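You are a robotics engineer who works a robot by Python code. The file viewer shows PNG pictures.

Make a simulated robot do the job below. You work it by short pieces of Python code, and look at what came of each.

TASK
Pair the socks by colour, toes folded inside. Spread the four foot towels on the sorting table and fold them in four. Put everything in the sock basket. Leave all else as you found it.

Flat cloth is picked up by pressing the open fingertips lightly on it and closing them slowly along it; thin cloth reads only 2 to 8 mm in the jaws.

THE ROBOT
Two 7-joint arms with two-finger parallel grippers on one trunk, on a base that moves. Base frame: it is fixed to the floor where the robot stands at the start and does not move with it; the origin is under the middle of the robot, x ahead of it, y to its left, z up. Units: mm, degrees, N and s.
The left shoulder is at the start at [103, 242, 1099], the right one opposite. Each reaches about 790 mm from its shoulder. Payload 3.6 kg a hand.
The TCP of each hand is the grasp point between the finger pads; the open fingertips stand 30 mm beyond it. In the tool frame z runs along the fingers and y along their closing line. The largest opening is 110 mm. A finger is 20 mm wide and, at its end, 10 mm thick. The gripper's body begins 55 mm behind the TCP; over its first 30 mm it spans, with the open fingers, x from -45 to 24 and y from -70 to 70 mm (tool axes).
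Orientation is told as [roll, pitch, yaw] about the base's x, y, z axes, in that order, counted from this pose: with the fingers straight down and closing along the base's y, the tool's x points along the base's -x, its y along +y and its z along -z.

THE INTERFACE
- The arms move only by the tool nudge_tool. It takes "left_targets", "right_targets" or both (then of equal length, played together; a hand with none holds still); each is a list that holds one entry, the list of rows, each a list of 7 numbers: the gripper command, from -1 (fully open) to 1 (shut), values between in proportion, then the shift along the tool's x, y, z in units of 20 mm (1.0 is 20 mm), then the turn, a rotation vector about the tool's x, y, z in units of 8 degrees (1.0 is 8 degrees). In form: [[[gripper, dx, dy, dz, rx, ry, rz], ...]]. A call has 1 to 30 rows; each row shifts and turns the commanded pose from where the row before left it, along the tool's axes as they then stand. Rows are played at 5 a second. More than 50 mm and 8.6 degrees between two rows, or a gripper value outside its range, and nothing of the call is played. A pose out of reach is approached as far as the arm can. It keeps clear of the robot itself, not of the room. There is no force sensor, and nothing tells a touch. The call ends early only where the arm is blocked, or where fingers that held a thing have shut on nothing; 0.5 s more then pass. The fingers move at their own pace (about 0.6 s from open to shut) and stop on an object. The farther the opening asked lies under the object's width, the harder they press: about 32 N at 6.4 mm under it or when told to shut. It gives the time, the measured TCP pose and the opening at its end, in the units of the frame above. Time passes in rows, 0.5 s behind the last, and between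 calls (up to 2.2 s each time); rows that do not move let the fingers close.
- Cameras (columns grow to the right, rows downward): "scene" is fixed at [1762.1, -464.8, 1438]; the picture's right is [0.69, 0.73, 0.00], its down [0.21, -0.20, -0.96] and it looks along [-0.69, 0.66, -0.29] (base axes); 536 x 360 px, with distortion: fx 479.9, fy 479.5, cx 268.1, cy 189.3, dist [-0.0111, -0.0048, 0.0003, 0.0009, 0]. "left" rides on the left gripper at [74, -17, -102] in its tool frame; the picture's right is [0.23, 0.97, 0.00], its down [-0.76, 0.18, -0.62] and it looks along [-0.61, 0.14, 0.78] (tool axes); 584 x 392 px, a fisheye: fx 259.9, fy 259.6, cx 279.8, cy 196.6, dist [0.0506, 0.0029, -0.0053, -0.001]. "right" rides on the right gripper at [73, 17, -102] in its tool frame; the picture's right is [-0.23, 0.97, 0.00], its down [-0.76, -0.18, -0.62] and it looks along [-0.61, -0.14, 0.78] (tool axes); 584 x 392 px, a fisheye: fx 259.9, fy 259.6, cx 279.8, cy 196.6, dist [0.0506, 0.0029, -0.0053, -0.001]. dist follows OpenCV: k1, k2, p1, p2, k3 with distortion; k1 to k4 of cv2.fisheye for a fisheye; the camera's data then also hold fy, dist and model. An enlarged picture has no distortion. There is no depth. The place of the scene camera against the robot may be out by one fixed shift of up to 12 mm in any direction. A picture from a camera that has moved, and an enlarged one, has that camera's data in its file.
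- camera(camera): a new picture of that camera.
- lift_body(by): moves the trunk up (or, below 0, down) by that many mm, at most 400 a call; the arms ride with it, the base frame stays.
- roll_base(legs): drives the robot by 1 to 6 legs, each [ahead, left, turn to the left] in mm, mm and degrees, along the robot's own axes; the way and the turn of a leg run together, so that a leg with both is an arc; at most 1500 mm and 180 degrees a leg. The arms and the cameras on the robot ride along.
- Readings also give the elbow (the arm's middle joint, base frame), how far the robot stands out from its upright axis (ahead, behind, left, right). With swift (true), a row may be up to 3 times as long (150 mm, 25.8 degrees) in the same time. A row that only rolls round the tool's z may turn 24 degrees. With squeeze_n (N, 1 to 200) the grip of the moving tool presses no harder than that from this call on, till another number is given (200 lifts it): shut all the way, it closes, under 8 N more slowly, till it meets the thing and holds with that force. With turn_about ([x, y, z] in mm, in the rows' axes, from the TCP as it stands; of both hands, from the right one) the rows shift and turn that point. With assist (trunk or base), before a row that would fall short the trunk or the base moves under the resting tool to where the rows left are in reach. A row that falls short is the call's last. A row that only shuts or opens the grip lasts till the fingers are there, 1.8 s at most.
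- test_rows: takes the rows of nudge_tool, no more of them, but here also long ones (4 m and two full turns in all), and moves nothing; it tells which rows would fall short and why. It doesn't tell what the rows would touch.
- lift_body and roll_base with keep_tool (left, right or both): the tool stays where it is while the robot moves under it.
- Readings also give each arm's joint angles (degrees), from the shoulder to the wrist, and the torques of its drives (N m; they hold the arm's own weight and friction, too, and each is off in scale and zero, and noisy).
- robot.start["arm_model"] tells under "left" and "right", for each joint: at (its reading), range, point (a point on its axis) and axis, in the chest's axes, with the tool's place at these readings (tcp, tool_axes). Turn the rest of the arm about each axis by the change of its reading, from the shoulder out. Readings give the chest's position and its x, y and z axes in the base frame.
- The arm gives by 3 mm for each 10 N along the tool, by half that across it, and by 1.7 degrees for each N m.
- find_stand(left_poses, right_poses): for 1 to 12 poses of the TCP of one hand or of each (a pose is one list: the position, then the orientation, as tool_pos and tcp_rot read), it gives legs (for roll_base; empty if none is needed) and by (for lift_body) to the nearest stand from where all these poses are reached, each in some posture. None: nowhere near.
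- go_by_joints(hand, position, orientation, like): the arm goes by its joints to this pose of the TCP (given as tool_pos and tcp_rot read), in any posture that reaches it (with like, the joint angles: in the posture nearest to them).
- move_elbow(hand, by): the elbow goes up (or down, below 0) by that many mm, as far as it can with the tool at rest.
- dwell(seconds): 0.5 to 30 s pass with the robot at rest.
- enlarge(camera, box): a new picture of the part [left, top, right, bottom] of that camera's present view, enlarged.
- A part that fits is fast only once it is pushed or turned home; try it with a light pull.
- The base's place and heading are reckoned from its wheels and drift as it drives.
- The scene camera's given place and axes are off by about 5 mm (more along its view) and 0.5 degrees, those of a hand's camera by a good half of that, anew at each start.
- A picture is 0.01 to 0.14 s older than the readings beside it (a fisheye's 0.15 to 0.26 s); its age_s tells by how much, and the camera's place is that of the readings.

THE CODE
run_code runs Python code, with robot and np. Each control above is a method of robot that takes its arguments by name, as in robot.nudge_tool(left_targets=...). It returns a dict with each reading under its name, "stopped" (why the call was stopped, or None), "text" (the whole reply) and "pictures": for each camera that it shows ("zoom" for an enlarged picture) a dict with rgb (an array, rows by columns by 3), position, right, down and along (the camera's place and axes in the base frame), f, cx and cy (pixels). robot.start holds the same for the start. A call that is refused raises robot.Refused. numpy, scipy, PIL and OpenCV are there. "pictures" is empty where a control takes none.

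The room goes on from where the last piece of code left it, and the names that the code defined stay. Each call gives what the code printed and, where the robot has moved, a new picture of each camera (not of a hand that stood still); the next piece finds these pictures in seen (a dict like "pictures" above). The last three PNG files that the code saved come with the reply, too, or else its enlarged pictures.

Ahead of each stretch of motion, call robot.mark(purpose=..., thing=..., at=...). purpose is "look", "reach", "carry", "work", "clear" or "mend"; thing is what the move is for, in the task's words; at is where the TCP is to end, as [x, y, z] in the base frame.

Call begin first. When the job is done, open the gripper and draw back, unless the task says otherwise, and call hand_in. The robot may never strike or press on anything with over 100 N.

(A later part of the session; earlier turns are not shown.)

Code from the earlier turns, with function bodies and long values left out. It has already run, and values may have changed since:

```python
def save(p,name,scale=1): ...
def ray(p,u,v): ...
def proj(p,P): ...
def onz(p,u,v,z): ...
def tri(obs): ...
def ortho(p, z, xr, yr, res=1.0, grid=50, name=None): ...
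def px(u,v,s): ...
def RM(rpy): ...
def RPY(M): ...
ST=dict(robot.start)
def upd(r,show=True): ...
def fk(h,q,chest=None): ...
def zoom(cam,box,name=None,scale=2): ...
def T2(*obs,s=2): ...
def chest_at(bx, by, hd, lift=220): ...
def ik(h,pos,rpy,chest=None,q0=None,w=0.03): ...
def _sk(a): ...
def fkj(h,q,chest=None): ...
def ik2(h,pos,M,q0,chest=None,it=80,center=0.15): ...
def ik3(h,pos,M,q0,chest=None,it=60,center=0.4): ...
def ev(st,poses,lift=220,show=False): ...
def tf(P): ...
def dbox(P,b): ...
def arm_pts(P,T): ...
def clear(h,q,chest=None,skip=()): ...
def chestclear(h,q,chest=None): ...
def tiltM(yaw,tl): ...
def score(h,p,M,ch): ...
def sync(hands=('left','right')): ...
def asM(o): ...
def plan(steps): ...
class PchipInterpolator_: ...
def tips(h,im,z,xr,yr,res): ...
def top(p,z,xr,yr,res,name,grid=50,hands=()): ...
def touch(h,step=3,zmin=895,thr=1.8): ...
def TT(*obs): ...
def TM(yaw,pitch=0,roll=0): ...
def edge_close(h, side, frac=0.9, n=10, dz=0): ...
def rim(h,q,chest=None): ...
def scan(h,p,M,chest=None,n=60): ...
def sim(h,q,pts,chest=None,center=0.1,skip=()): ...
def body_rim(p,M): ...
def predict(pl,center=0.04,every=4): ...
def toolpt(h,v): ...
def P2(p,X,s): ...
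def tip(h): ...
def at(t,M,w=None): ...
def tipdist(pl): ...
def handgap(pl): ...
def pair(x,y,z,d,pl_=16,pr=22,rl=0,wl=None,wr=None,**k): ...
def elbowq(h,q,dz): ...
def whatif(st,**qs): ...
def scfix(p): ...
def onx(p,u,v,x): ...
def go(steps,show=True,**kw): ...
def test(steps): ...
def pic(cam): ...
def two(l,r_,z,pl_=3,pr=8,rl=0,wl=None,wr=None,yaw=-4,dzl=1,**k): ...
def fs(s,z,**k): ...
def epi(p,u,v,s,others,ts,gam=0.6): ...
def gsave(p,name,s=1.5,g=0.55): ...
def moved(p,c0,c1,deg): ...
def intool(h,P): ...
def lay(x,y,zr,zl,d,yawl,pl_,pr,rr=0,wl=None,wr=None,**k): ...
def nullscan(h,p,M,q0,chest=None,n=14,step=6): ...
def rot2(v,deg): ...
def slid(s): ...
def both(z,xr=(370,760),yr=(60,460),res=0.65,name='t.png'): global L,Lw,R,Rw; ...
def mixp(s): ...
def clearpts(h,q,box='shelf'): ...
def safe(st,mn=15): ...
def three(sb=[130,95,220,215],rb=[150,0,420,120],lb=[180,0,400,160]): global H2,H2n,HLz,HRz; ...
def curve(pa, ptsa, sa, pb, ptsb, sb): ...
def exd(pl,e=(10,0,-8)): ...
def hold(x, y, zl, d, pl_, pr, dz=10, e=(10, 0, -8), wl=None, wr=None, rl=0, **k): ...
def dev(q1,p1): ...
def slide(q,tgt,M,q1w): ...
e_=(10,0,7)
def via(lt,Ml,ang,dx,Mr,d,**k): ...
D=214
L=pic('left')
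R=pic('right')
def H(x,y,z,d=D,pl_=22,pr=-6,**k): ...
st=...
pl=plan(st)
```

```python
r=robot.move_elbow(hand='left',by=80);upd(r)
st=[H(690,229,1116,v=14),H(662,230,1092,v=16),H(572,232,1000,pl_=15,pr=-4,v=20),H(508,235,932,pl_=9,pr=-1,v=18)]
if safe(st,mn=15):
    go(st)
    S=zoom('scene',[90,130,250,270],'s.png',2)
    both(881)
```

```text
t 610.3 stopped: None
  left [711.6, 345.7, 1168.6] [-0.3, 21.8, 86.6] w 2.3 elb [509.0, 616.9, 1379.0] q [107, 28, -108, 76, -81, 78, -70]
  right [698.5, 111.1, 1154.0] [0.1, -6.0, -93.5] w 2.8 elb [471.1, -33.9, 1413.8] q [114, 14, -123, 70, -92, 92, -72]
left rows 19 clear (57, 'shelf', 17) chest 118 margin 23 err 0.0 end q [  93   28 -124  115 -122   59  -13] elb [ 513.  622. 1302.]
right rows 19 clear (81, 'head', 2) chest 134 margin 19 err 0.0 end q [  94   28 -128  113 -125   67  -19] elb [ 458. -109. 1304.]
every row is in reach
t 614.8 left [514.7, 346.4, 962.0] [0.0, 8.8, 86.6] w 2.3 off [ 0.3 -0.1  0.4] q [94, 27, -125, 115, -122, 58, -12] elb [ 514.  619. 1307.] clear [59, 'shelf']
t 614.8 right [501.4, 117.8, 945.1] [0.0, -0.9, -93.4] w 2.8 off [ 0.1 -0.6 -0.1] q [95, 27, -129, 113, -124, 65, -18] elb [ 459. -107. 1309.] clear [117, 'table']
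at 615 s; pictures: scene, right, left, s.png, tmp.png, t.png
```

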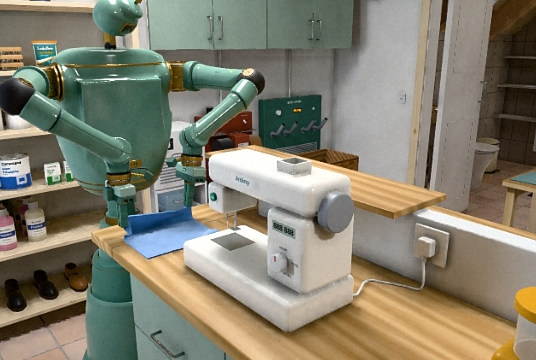

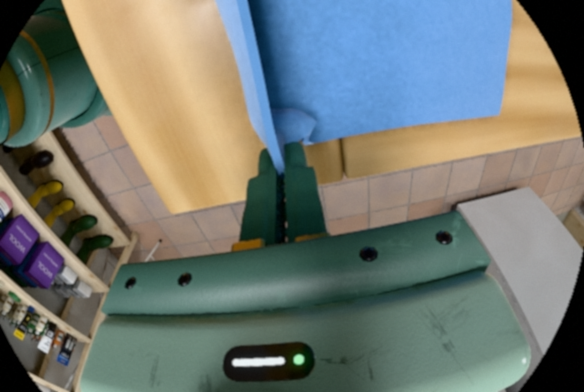

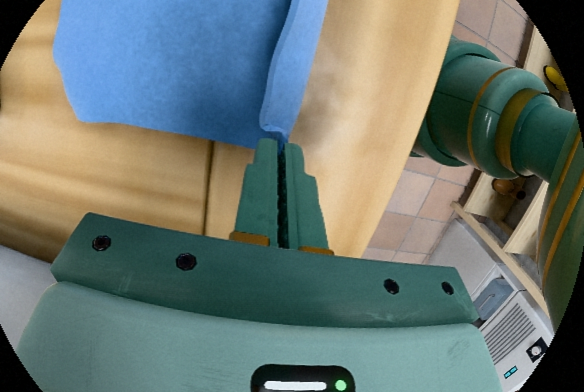

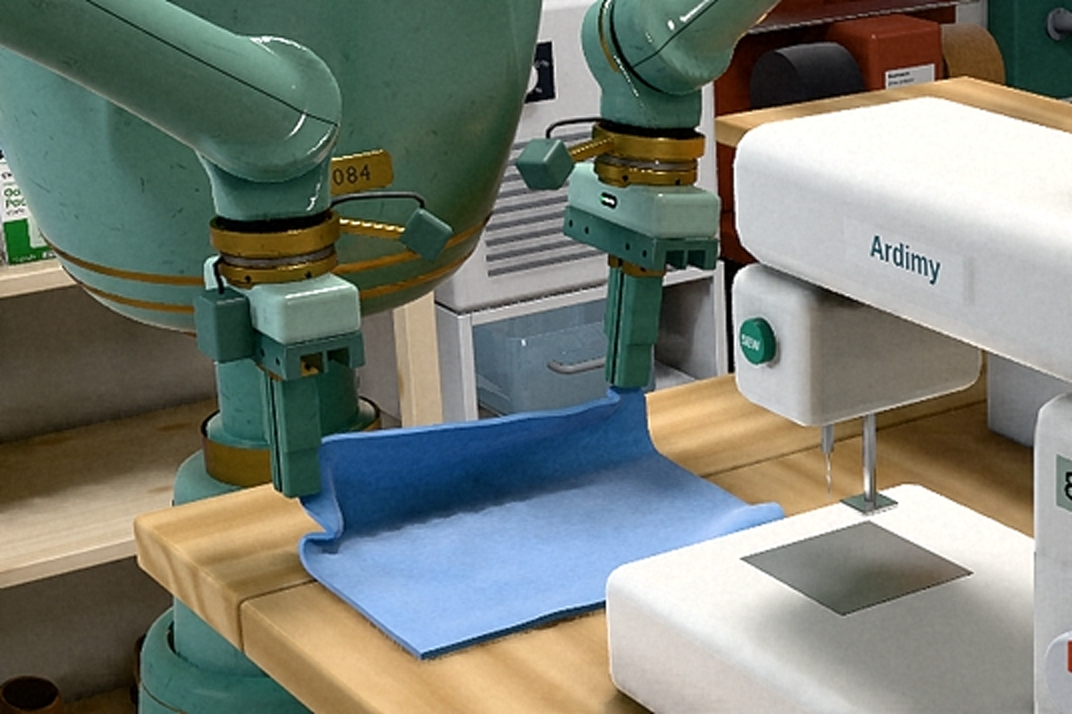

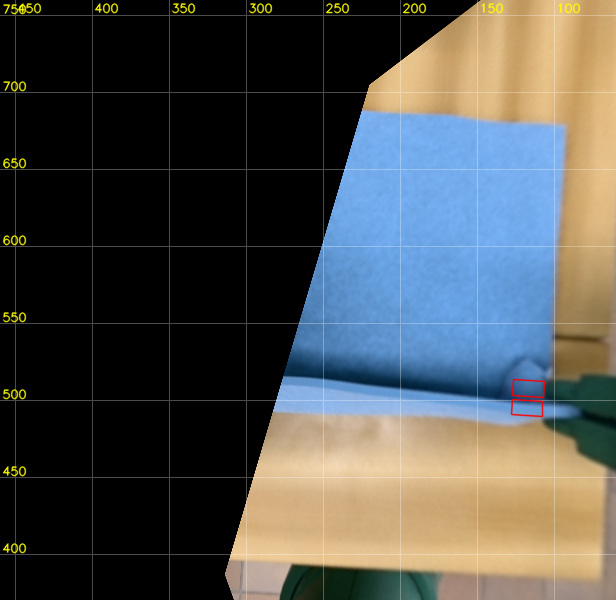

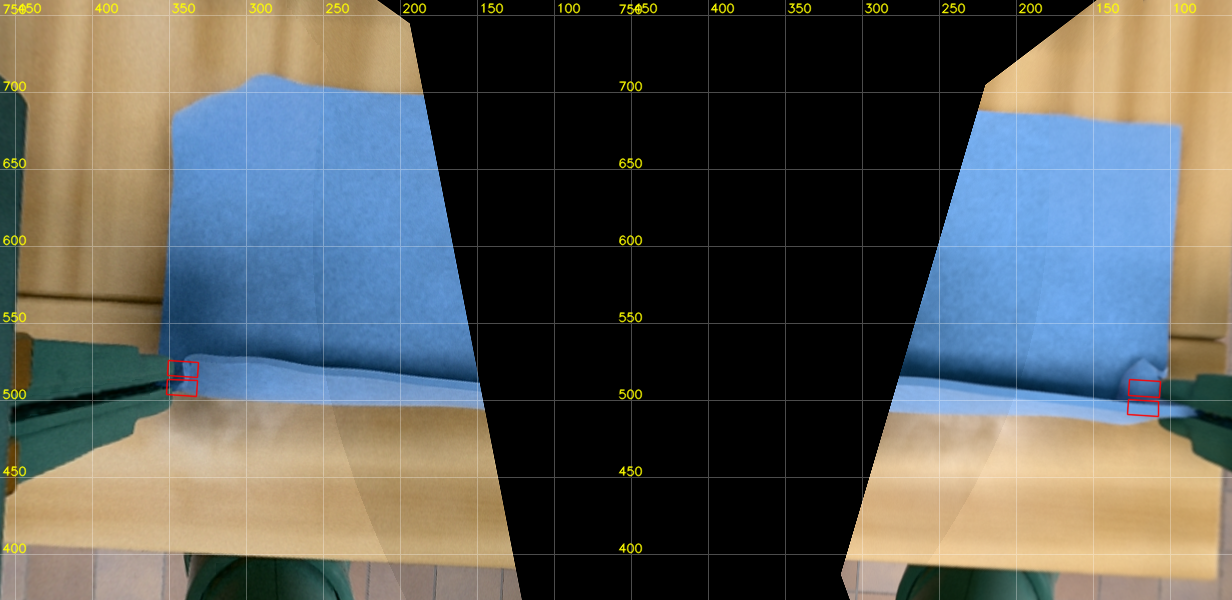

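```python
Sz=zoom('scene',[180,205,250,252],'s.png',2)
Lz=zoom('left',[30,0,170,150]);gsave(Lz,'l.png',1.5,0.9)
Rw=zoom('right',[0,0,584,20]);gsave(Rw,'r.png',1.5,0.9)
```

```text
at 615 s; pictures: s.png, l.png, r.png
```

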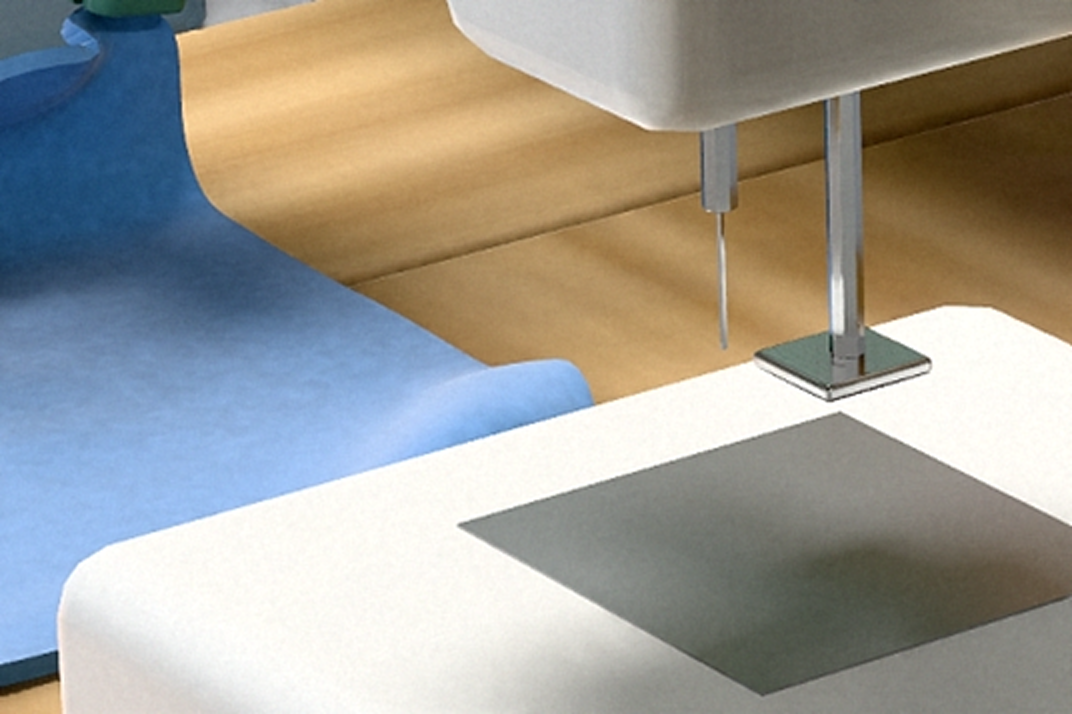

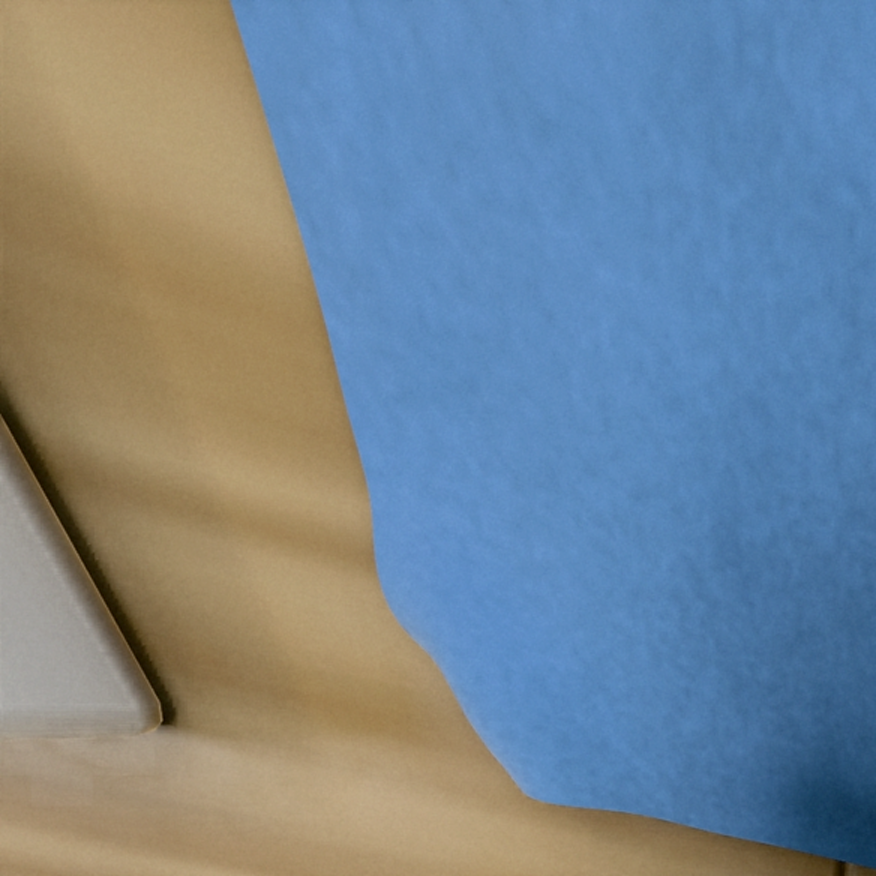

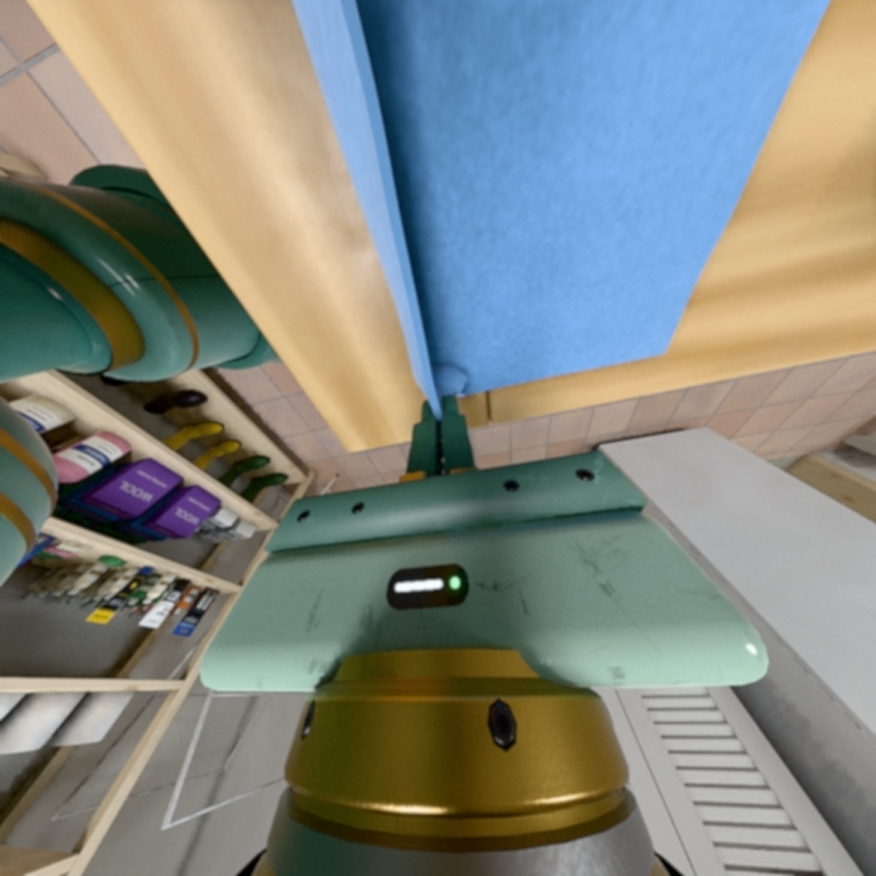

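```python
st=[dict(L=at([488,343,926],TM(86.7,8,0),0),R=at([486,118,903],TM(-93.3,0,0),0),v=12),
    dict(L=at([456,340,915],TM(86.7,7,0),0),R=at([468,116,893],TM(-93.3,2,0),0),v=12)]
pl=plan(st);print(exd(pl,e_),handgap(pl))
if safe(st,mn=15):
    go(st)
    S=zoom('scene',[90,130,250,270],'s.png',2)
    both(881)
```

```text
[214, 214, 215, 215, 215, 215, 215] 52.0
left rows 6 clear (58, 'shelf', 0) chest 61 margin 20 err 0.0 end q [  90   25 -127  123 -135   63    1] elb [ 516.  606. 1285.]
right rows 6 clear (95, 'table', 6) chest 109 margin 17 err 0.0 end q [  90   31 -130  118 -132   63  -12] elb [ 448. -124. 1285.]
every row is in reach
t 616.5 left [456.4, 344.0, 945.5] [0.1, 7.0, 86.6] w 2.3 off [0.2 0.3 0.7] q [91, 24, -128, 123, -134, 62, 2] elb [ 518.  603. 1291.] clear [68, 'shelf']
t 616.5 right [468.0, 115.3, 923.3] [0.2, 2.2, -93.3] w 2.8 off [0.1 0.3 0.3] q [91, 30, -131, 118, -132, 62, -11] elb [ 449. -122. 1289.] clear [95, 'table']
at 617 s; pictures: scene, right, left, s.png, tmp.png, t.png
```

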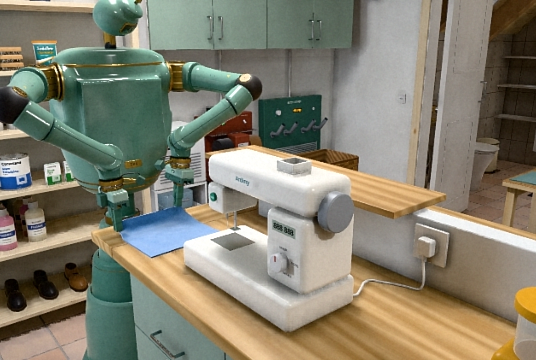

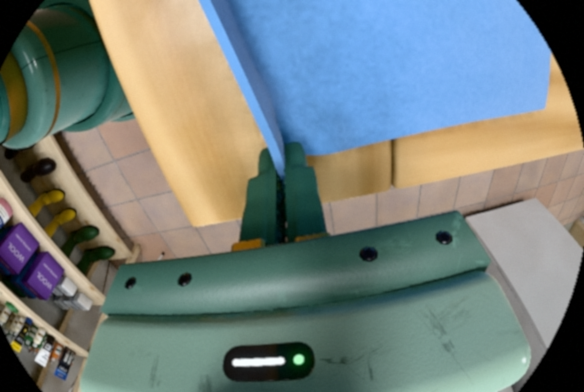

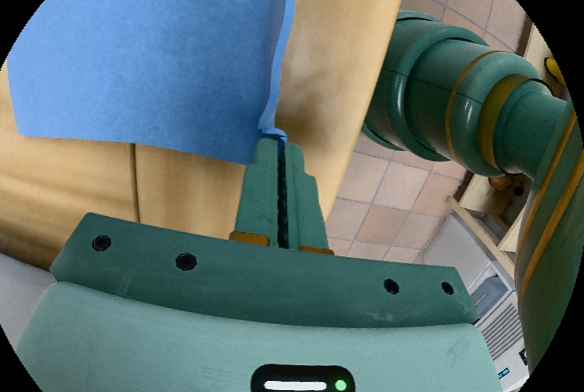

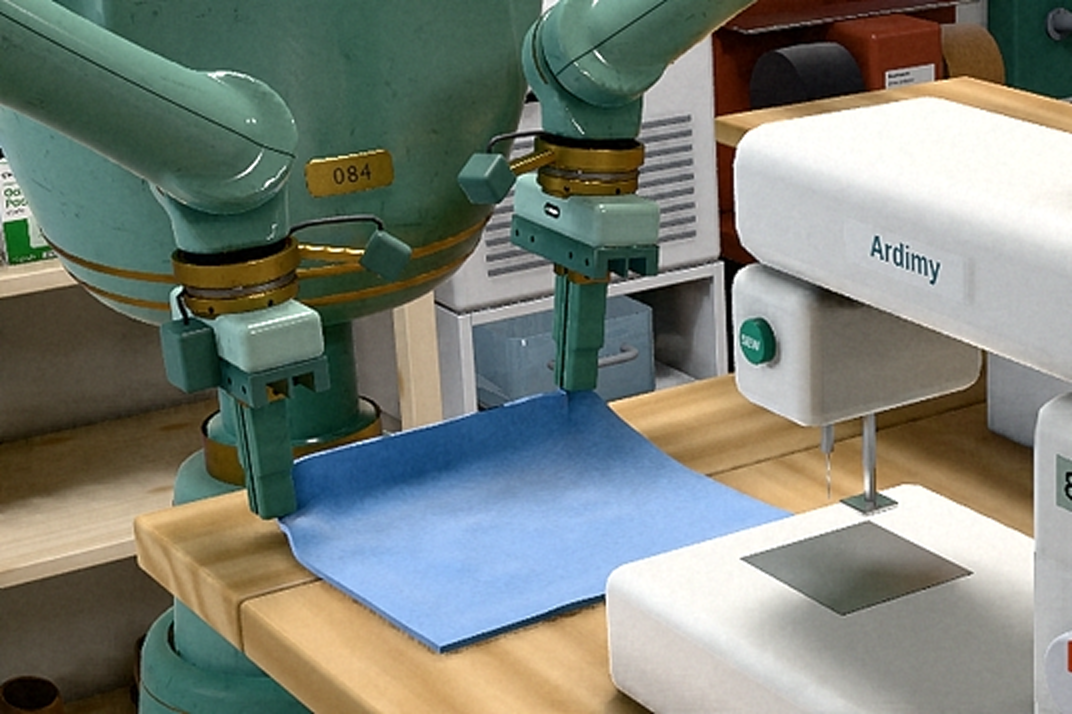

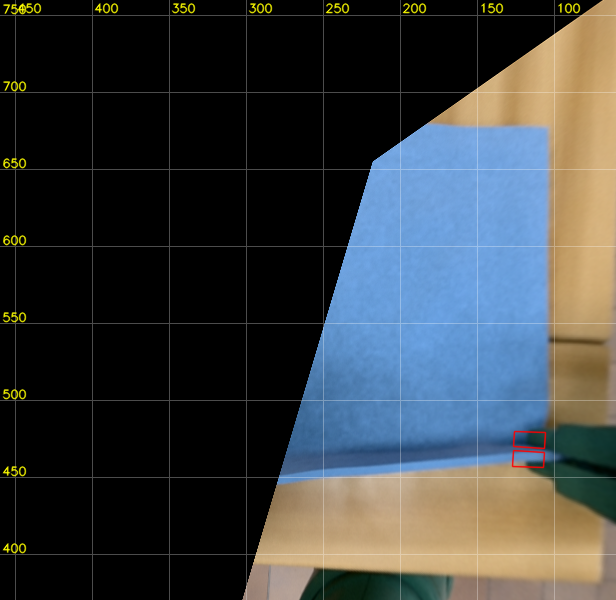

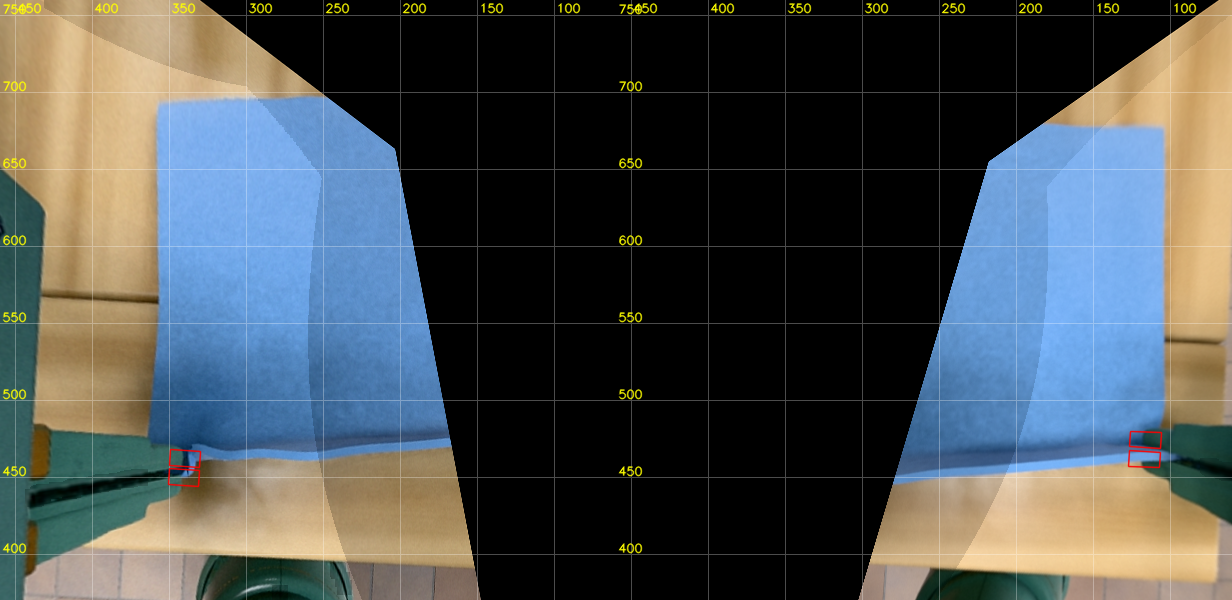

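```python
st=[dict(L=at([449,341,891],TM(86.7,6,0),0),R=at([463,116,887],TM(-93.3,3,0),0),v=12)]
go(st,show=False)
robot.mark(purpose='clear',thing='blue foot towel',at=[600,230,1012])
st=[dict(L=at([437,341,892],TM(86.7,6,0),40),R=at([451,116,888],TM(-93.3,3,0),40),n=4),
    dict(L=at([440,341,935],TM(86.7,6,0),40),R=at([454,116,935],TM(-93.3,4,0),40),v=22),
    dict(L=at([520,338,980],TM(87,5,0),40),R=at([525,119,977],TM(-93,6,0),40),v=32),
    dict(L=at([605,335,985],TM(88,4,0),40),R=at([605,122,980],TM(-92,8,0),40),v=32)]
print(handgap(plan(st)))
if safe(st,mn=15):
    go(st)
    S=zoom('scene',[90,130,250,270],'s.png',2)
    both(881)
```

```text
49.0
left rows 13 clear (49, 'shelf', 0) chest 44 margin 17 err 0.0 end q [ 100   23 -120   98 -105   68  -34] elb [ 521.  593. 1338.]
right rows 13 clear (88, 'table', 0) chest 96 margin 16 err 0.0 end q [  98   30 -119   96 -102   65  -47] elb [ 453. -118. 1329.]
every row is in reach
t 620.7 left [605.0, 336.9, 1015.1] [0.0, 4.0, 87.9] w 40.2 off [-0.1 -0.2  0.2] q [100, 22, -120, 98, -104, 68, -34] elb [ 521.  592. 1341.] clear [86, 'shelf']
t 620.7 right [605.4, 117.2, 1010.1] [-0.1, 8.3, -92.3] w 39.8 off [ 0.5 -0.6  0.4] q [99, 30, -121, 96, -100, 64, -47] elb [ 453. -117. 1334.] clear [145, 'head']
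at 621 s; pictures: scene, right, left, s.png, tmp.png, t.png
```

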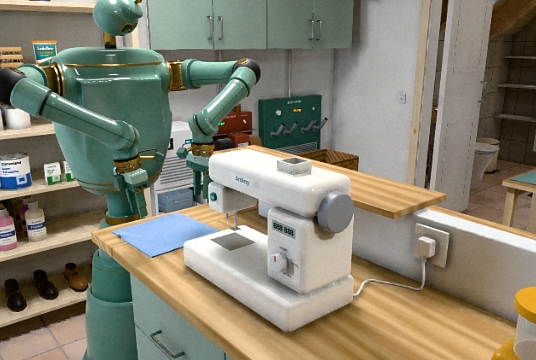

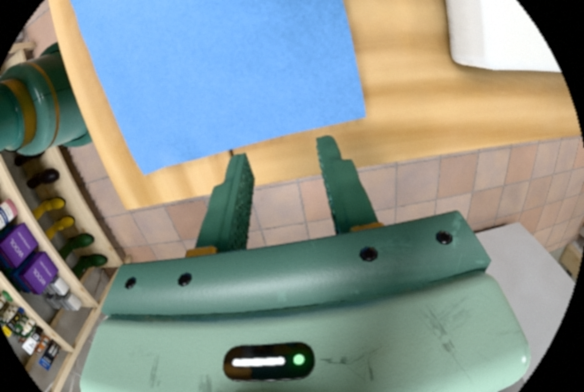

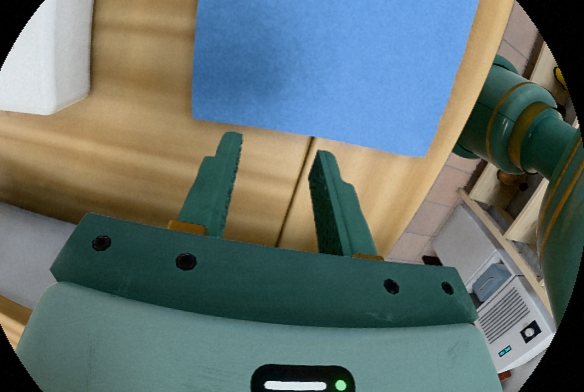

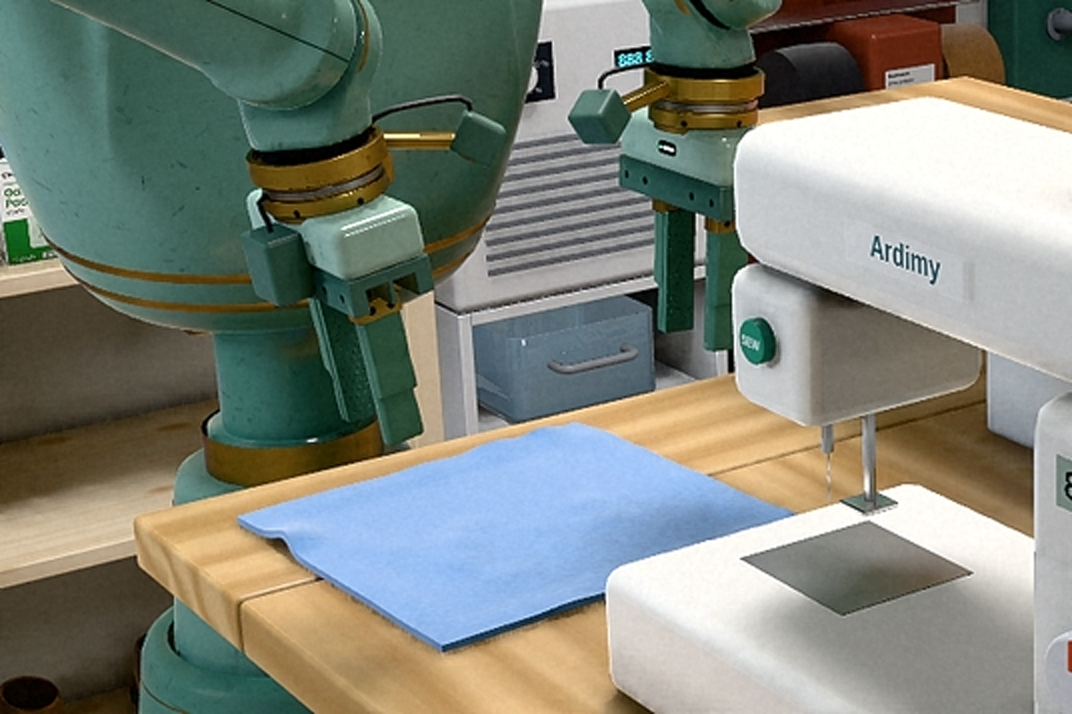

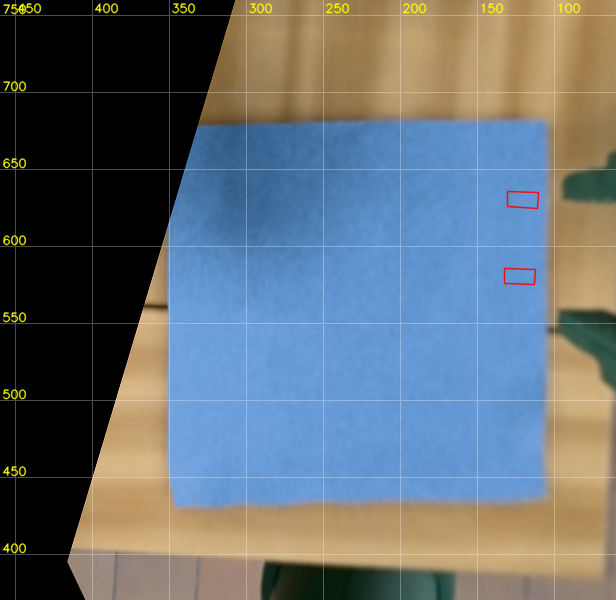

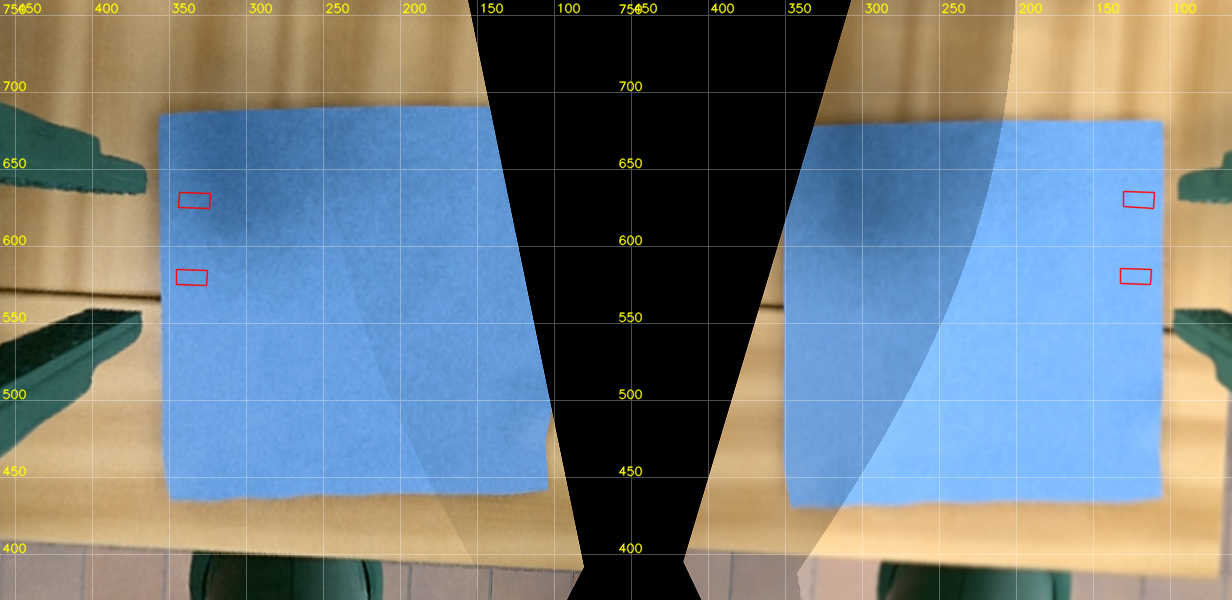

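```python
gl=np.array([674,337.]);gr=np.array([672,124.]);YW=1
robot.mark(purpose='reach',thing='far corners of the blue foot towel',at=[673,230,909])
st=[two(gl-[18,0],gr-[18,0],940,rl=1,wl=40,wr=40,yaw=0,v=24),two(gl,gr,893,rl=1.5,wl=40,wr=40,yaw=YW,v=16)]
print(handgap(plan(st)))
if safe(st,mn=10):
    go(st)
    both(881,(600,740),(70,390),0.5)
```

```text
47.0
left rows 7 clear (56, 'head', 7) chest 152 margin 27 err 0.0 end q [  85   13 -119   66  -99   66  -51] elb [ 524.  542. 1263.]
right rows 7 clear (64, 'mach', 7) chest 160 margin 26 err 0.0 end q [  84   17 -118   63  -93   64  -71] elb [ 475.  -51. 1257.]
every row is in reach
t 622.4 left [674.8, 339.0, 924.2] [1.3, 2.9, 90.8] w 40.2 off [0.  0.4 0.3] q [86, 13, -120, 67, -99, 66, -51] elb [ 525.  542. 1265.] clear [56, 'head']
t 622.4 right [673.6, 119.6, 922.5] [-1.5, 8.4, -88.9] w 39.8 off [ 0.7 -0.2 -0.2] q [84, 17, -118, 63, -92, 64, -72] elb [ 475.  -52. 1258.] clear [64, 'mach']
at 622 s; pictures: scene, right, left, tmp.png, t.png
```

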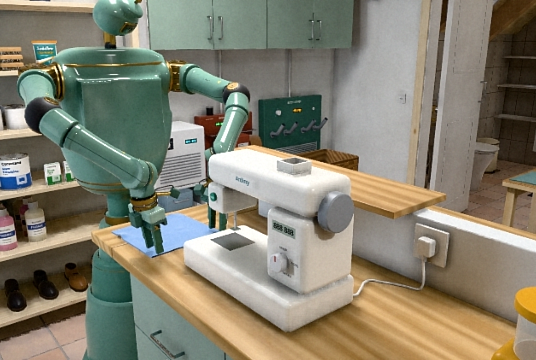

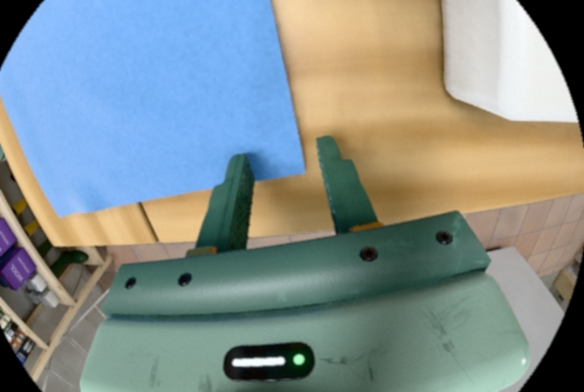

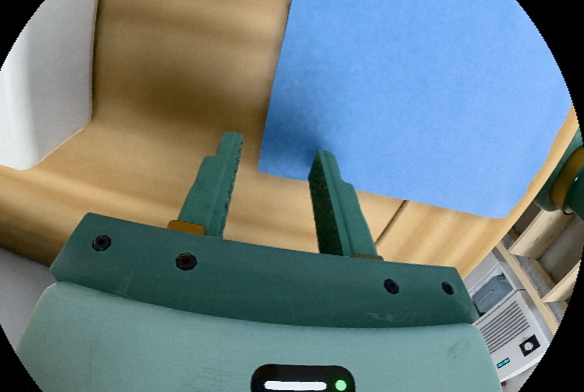

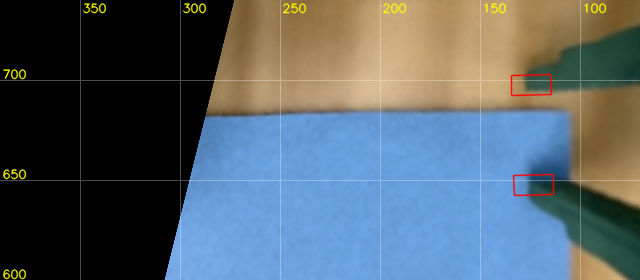

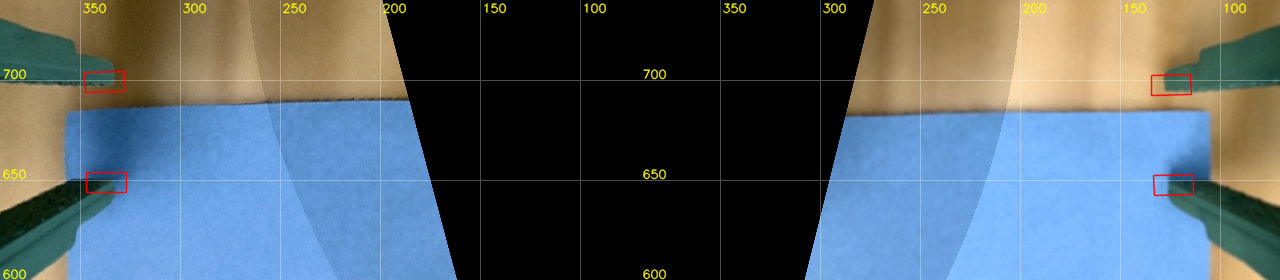

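```python
gl=np.array([675,337.]);gr=np.array([674,123.5])
go([two(gl,gr,878.5,rl=1.5,wl=40,wr=40,yaw=YW,v=6)])
go([dict(L=edge_close('left',-1),R=edge_close('right',1),n=9),dict(L=(None,None,0),R=(None,None,0),n=2)])
Lz=zoom('left',[200,80,360,220]);Rz=zoom('right',[200,80,360,220]);save(np.hstack([Lz['rgb'],Rz['rgb']]),'z.png')
```

```text
t 623.5 left [675.9, 338.6, 911.7] [1.4, 2.9, 90.8] w 40.2 off [0.1 0.  2.3] q [84, 12, -120, 64, -98, 65, -52] elb [ 523.  537. 1256.] clear [52, 'shelf']
t 623.5 right [674.9, 119.4, 909.7] [-1.5, 8.3, -88.9] w 39.8 off [0.  0.1 1.5] q [82, 16, -118, 60, -92, 64, -73] elb [ 474.  -45. 1248.] clear [56, 'mach']
t 626.1 left [658.9, 337.6, 912.1] [1.3, 2.8, 91.1] w 3.9 off [ 1.1 -0.7  2.7] q [85, 14, -121, 70, -101, 64, -46] elb [ 524.  545. 1261.] clear [53, 'shelf']
t 626.1 right [658.0, 119.3, 910.7] [-1.3, 8.3, -89.0] w 3.9 off [1.1 0.3 2.5] q [83, 18, -119, 67, -94, 61, -67] elb [ 471.  -60. 1254.] clear [69, 'mach']
at 626 s; pictures: scene, right, left, z.png
```

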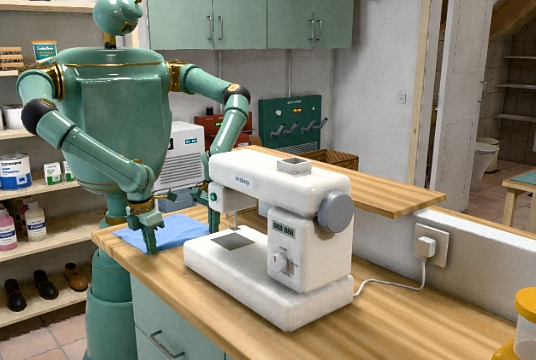

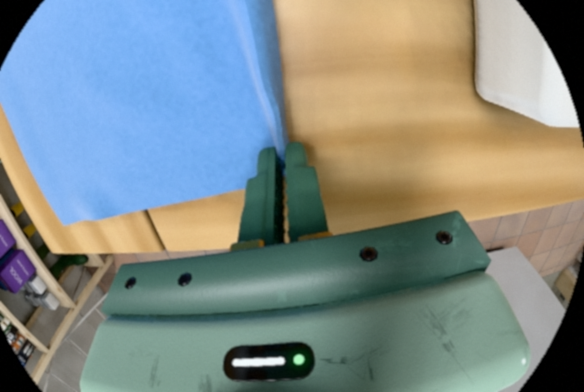

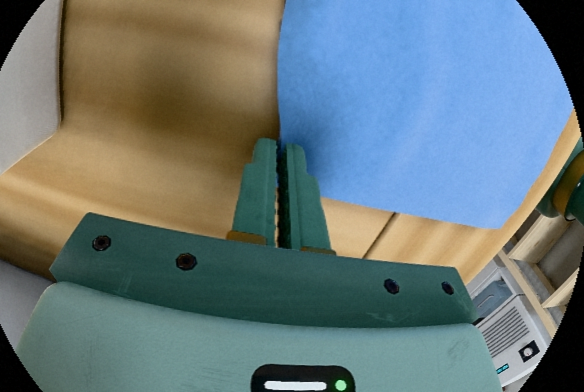

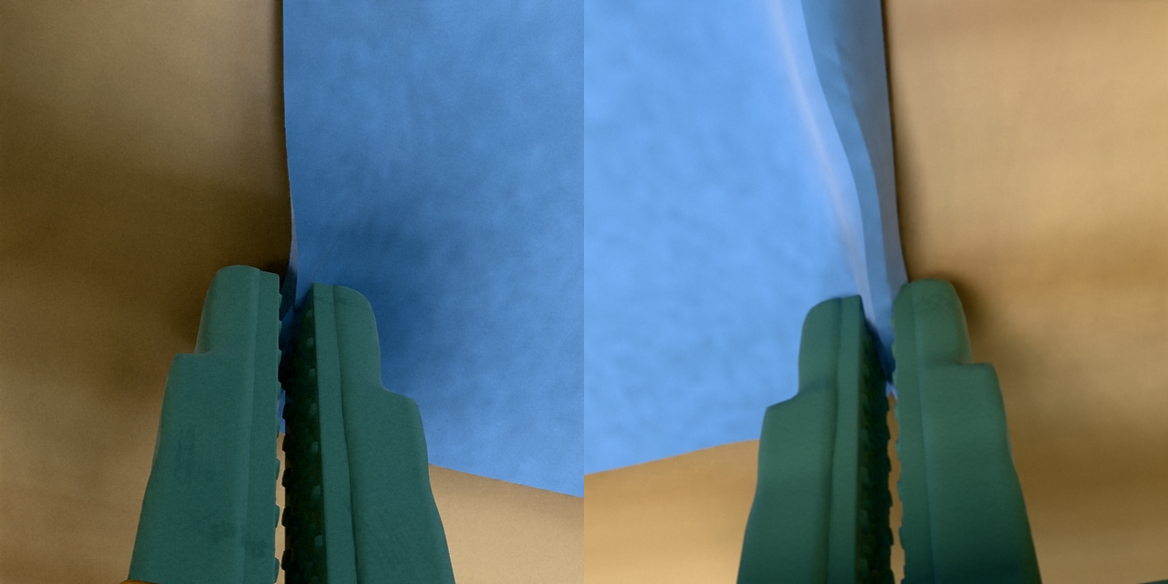

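```python
tl=tip('left')[:2].copy();tr=tip('right')[:2].copy()
el=np.array([465,333.]);er=np.array([470,121.])
robot.mark(purpose='work',thing='fold the blue foot towel in half',at=[468,227,920])
l_,r_=mixp(0.12)
go([two(l_,r_,920,rl=1.5,wl=0,wr=0,yaw=YW,v=14)])
S=zoom('scene',[90,160,230,275],'s.png',2)
both(881)
```

```text
t 627.4 left [635.2, 337.5, 950.7] [1.3, 2.7, 91.0] w 3.9 off [ 0.5 -0.3 -0.2] q [91, 17, -121, 82, -103, 66, -39] elb [ 526.  565. 1293.] clear [73, 'shelf']
t 627.4 right [634.9, 118.4, 950.0] [-1.4, 8.3, -89.1] w 3.9 off [ 0.4 -0.3  0.3] q [90, 24, -120, 80, -97, 62, -60] elb [ 467.  -87. 1288.] clear [108, 'mach']
at 627 s; pictures: scene, right, left, s.png, tmp.png, t.png
```

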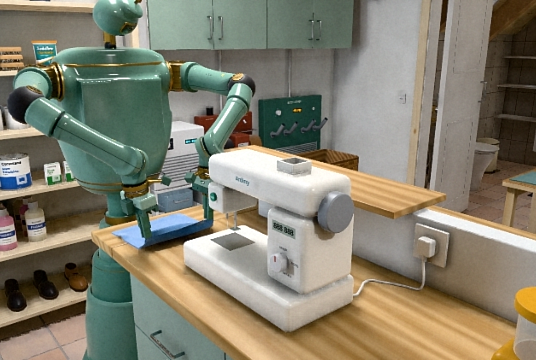

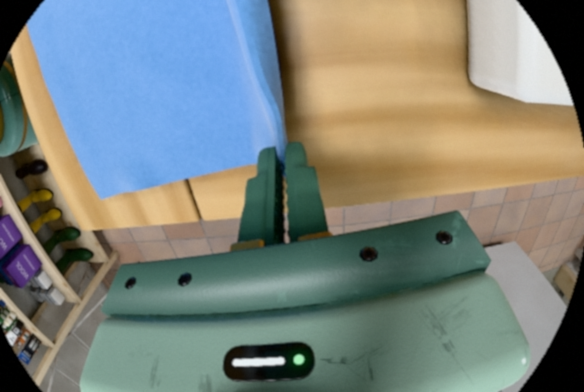

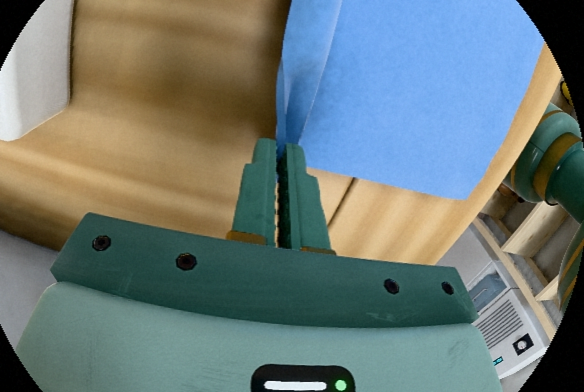

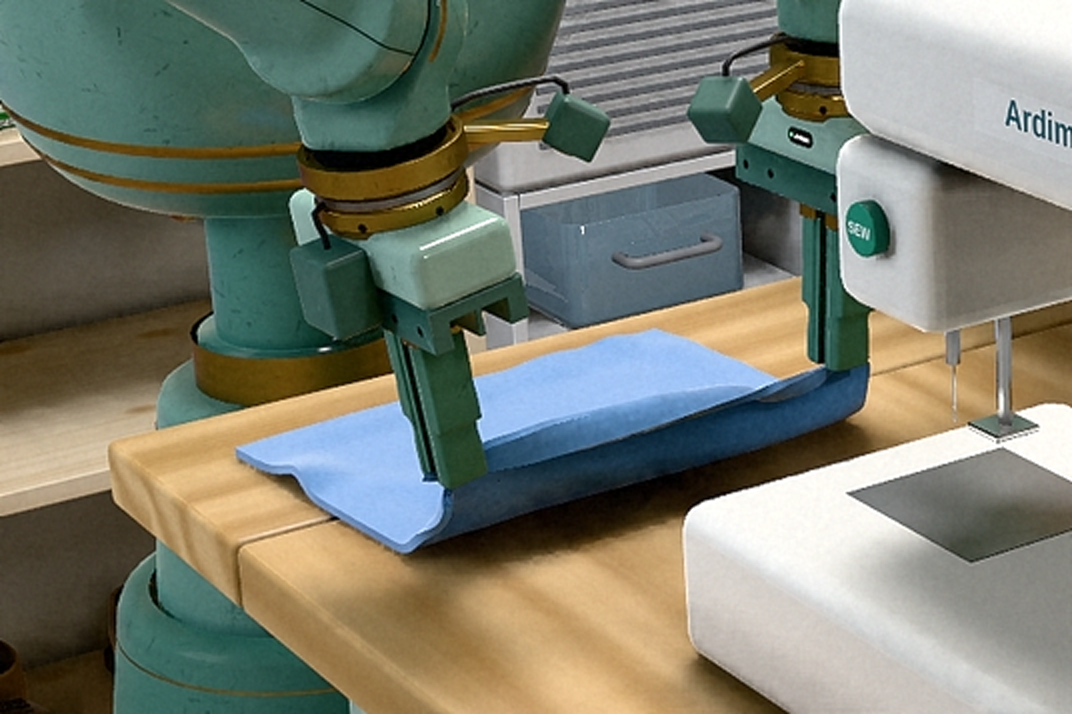

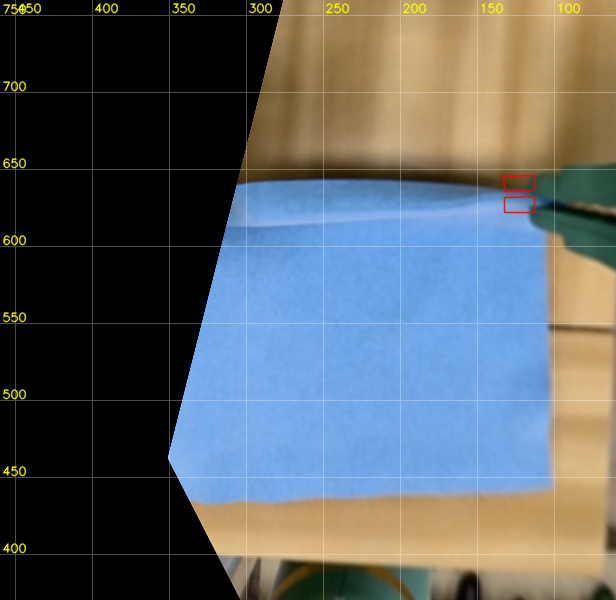

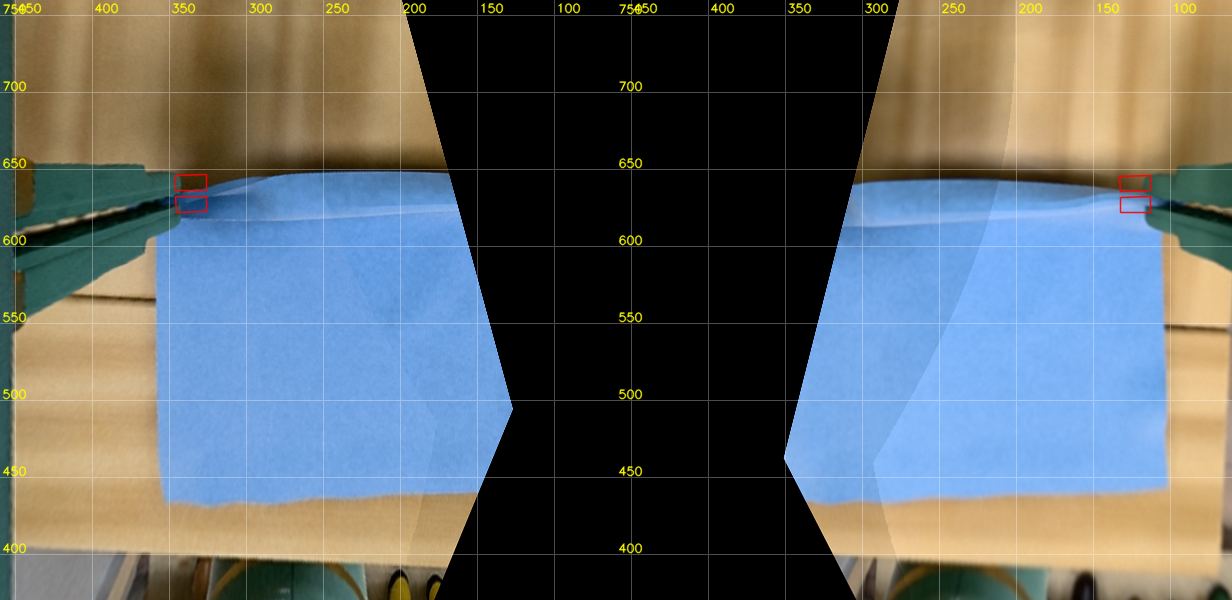

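```python
l1,r1=mixp(0.5);l2,r2=mixp(0.86)
st=[two(l1,r1,968,rl=1.5,wl=0,wr=0,yaw=YW,v=20),two(l2,r2,925,rl=1.5,wl=0,wr=0,yaw=YW,v=20)]
if safe(st):
    go(st)
    S=zoom('scene',[90,160,230,275],'s.png',2)
    both(881,(390,640),(70,390),0.5)
```

```text
left rows 10 clear (72, 'shelf', 0) chest 93 margin 23 err 0.0 end q [  92   22 -124  115 -124   66   -5] elb [ 522.  589. 1300.]
right rows 10 clear (107, 'mach', 0) chest 141 margin 22 err 0.0 end q [  93   35 -125  115 -120   59  -28] elb [ 437. -142. 1301.]
every row is in reach
t 629.7 left [492.2, 334.5, 956.6] [1.3, 2.9, 91.0] w 3.9 off [-0.4 -0.6  0.7] q [94, 21, -126, 115, -123, 64, -3] elb [ 524.  584. 1307.] clear [85, 'shelf']
t 629.7 right [497.0, 117.4, 955.0] [-1.3, 8.1, -89.2] w 3.9 off [0.1 0.3 0.3] q [94, 34, -127, 116, -119, 57, -27] elb [ 440. -139. 1308.] clear [124, 'table']
at 630 s; pictures: scene, right, left, s.png, tmp.png, t.png
```

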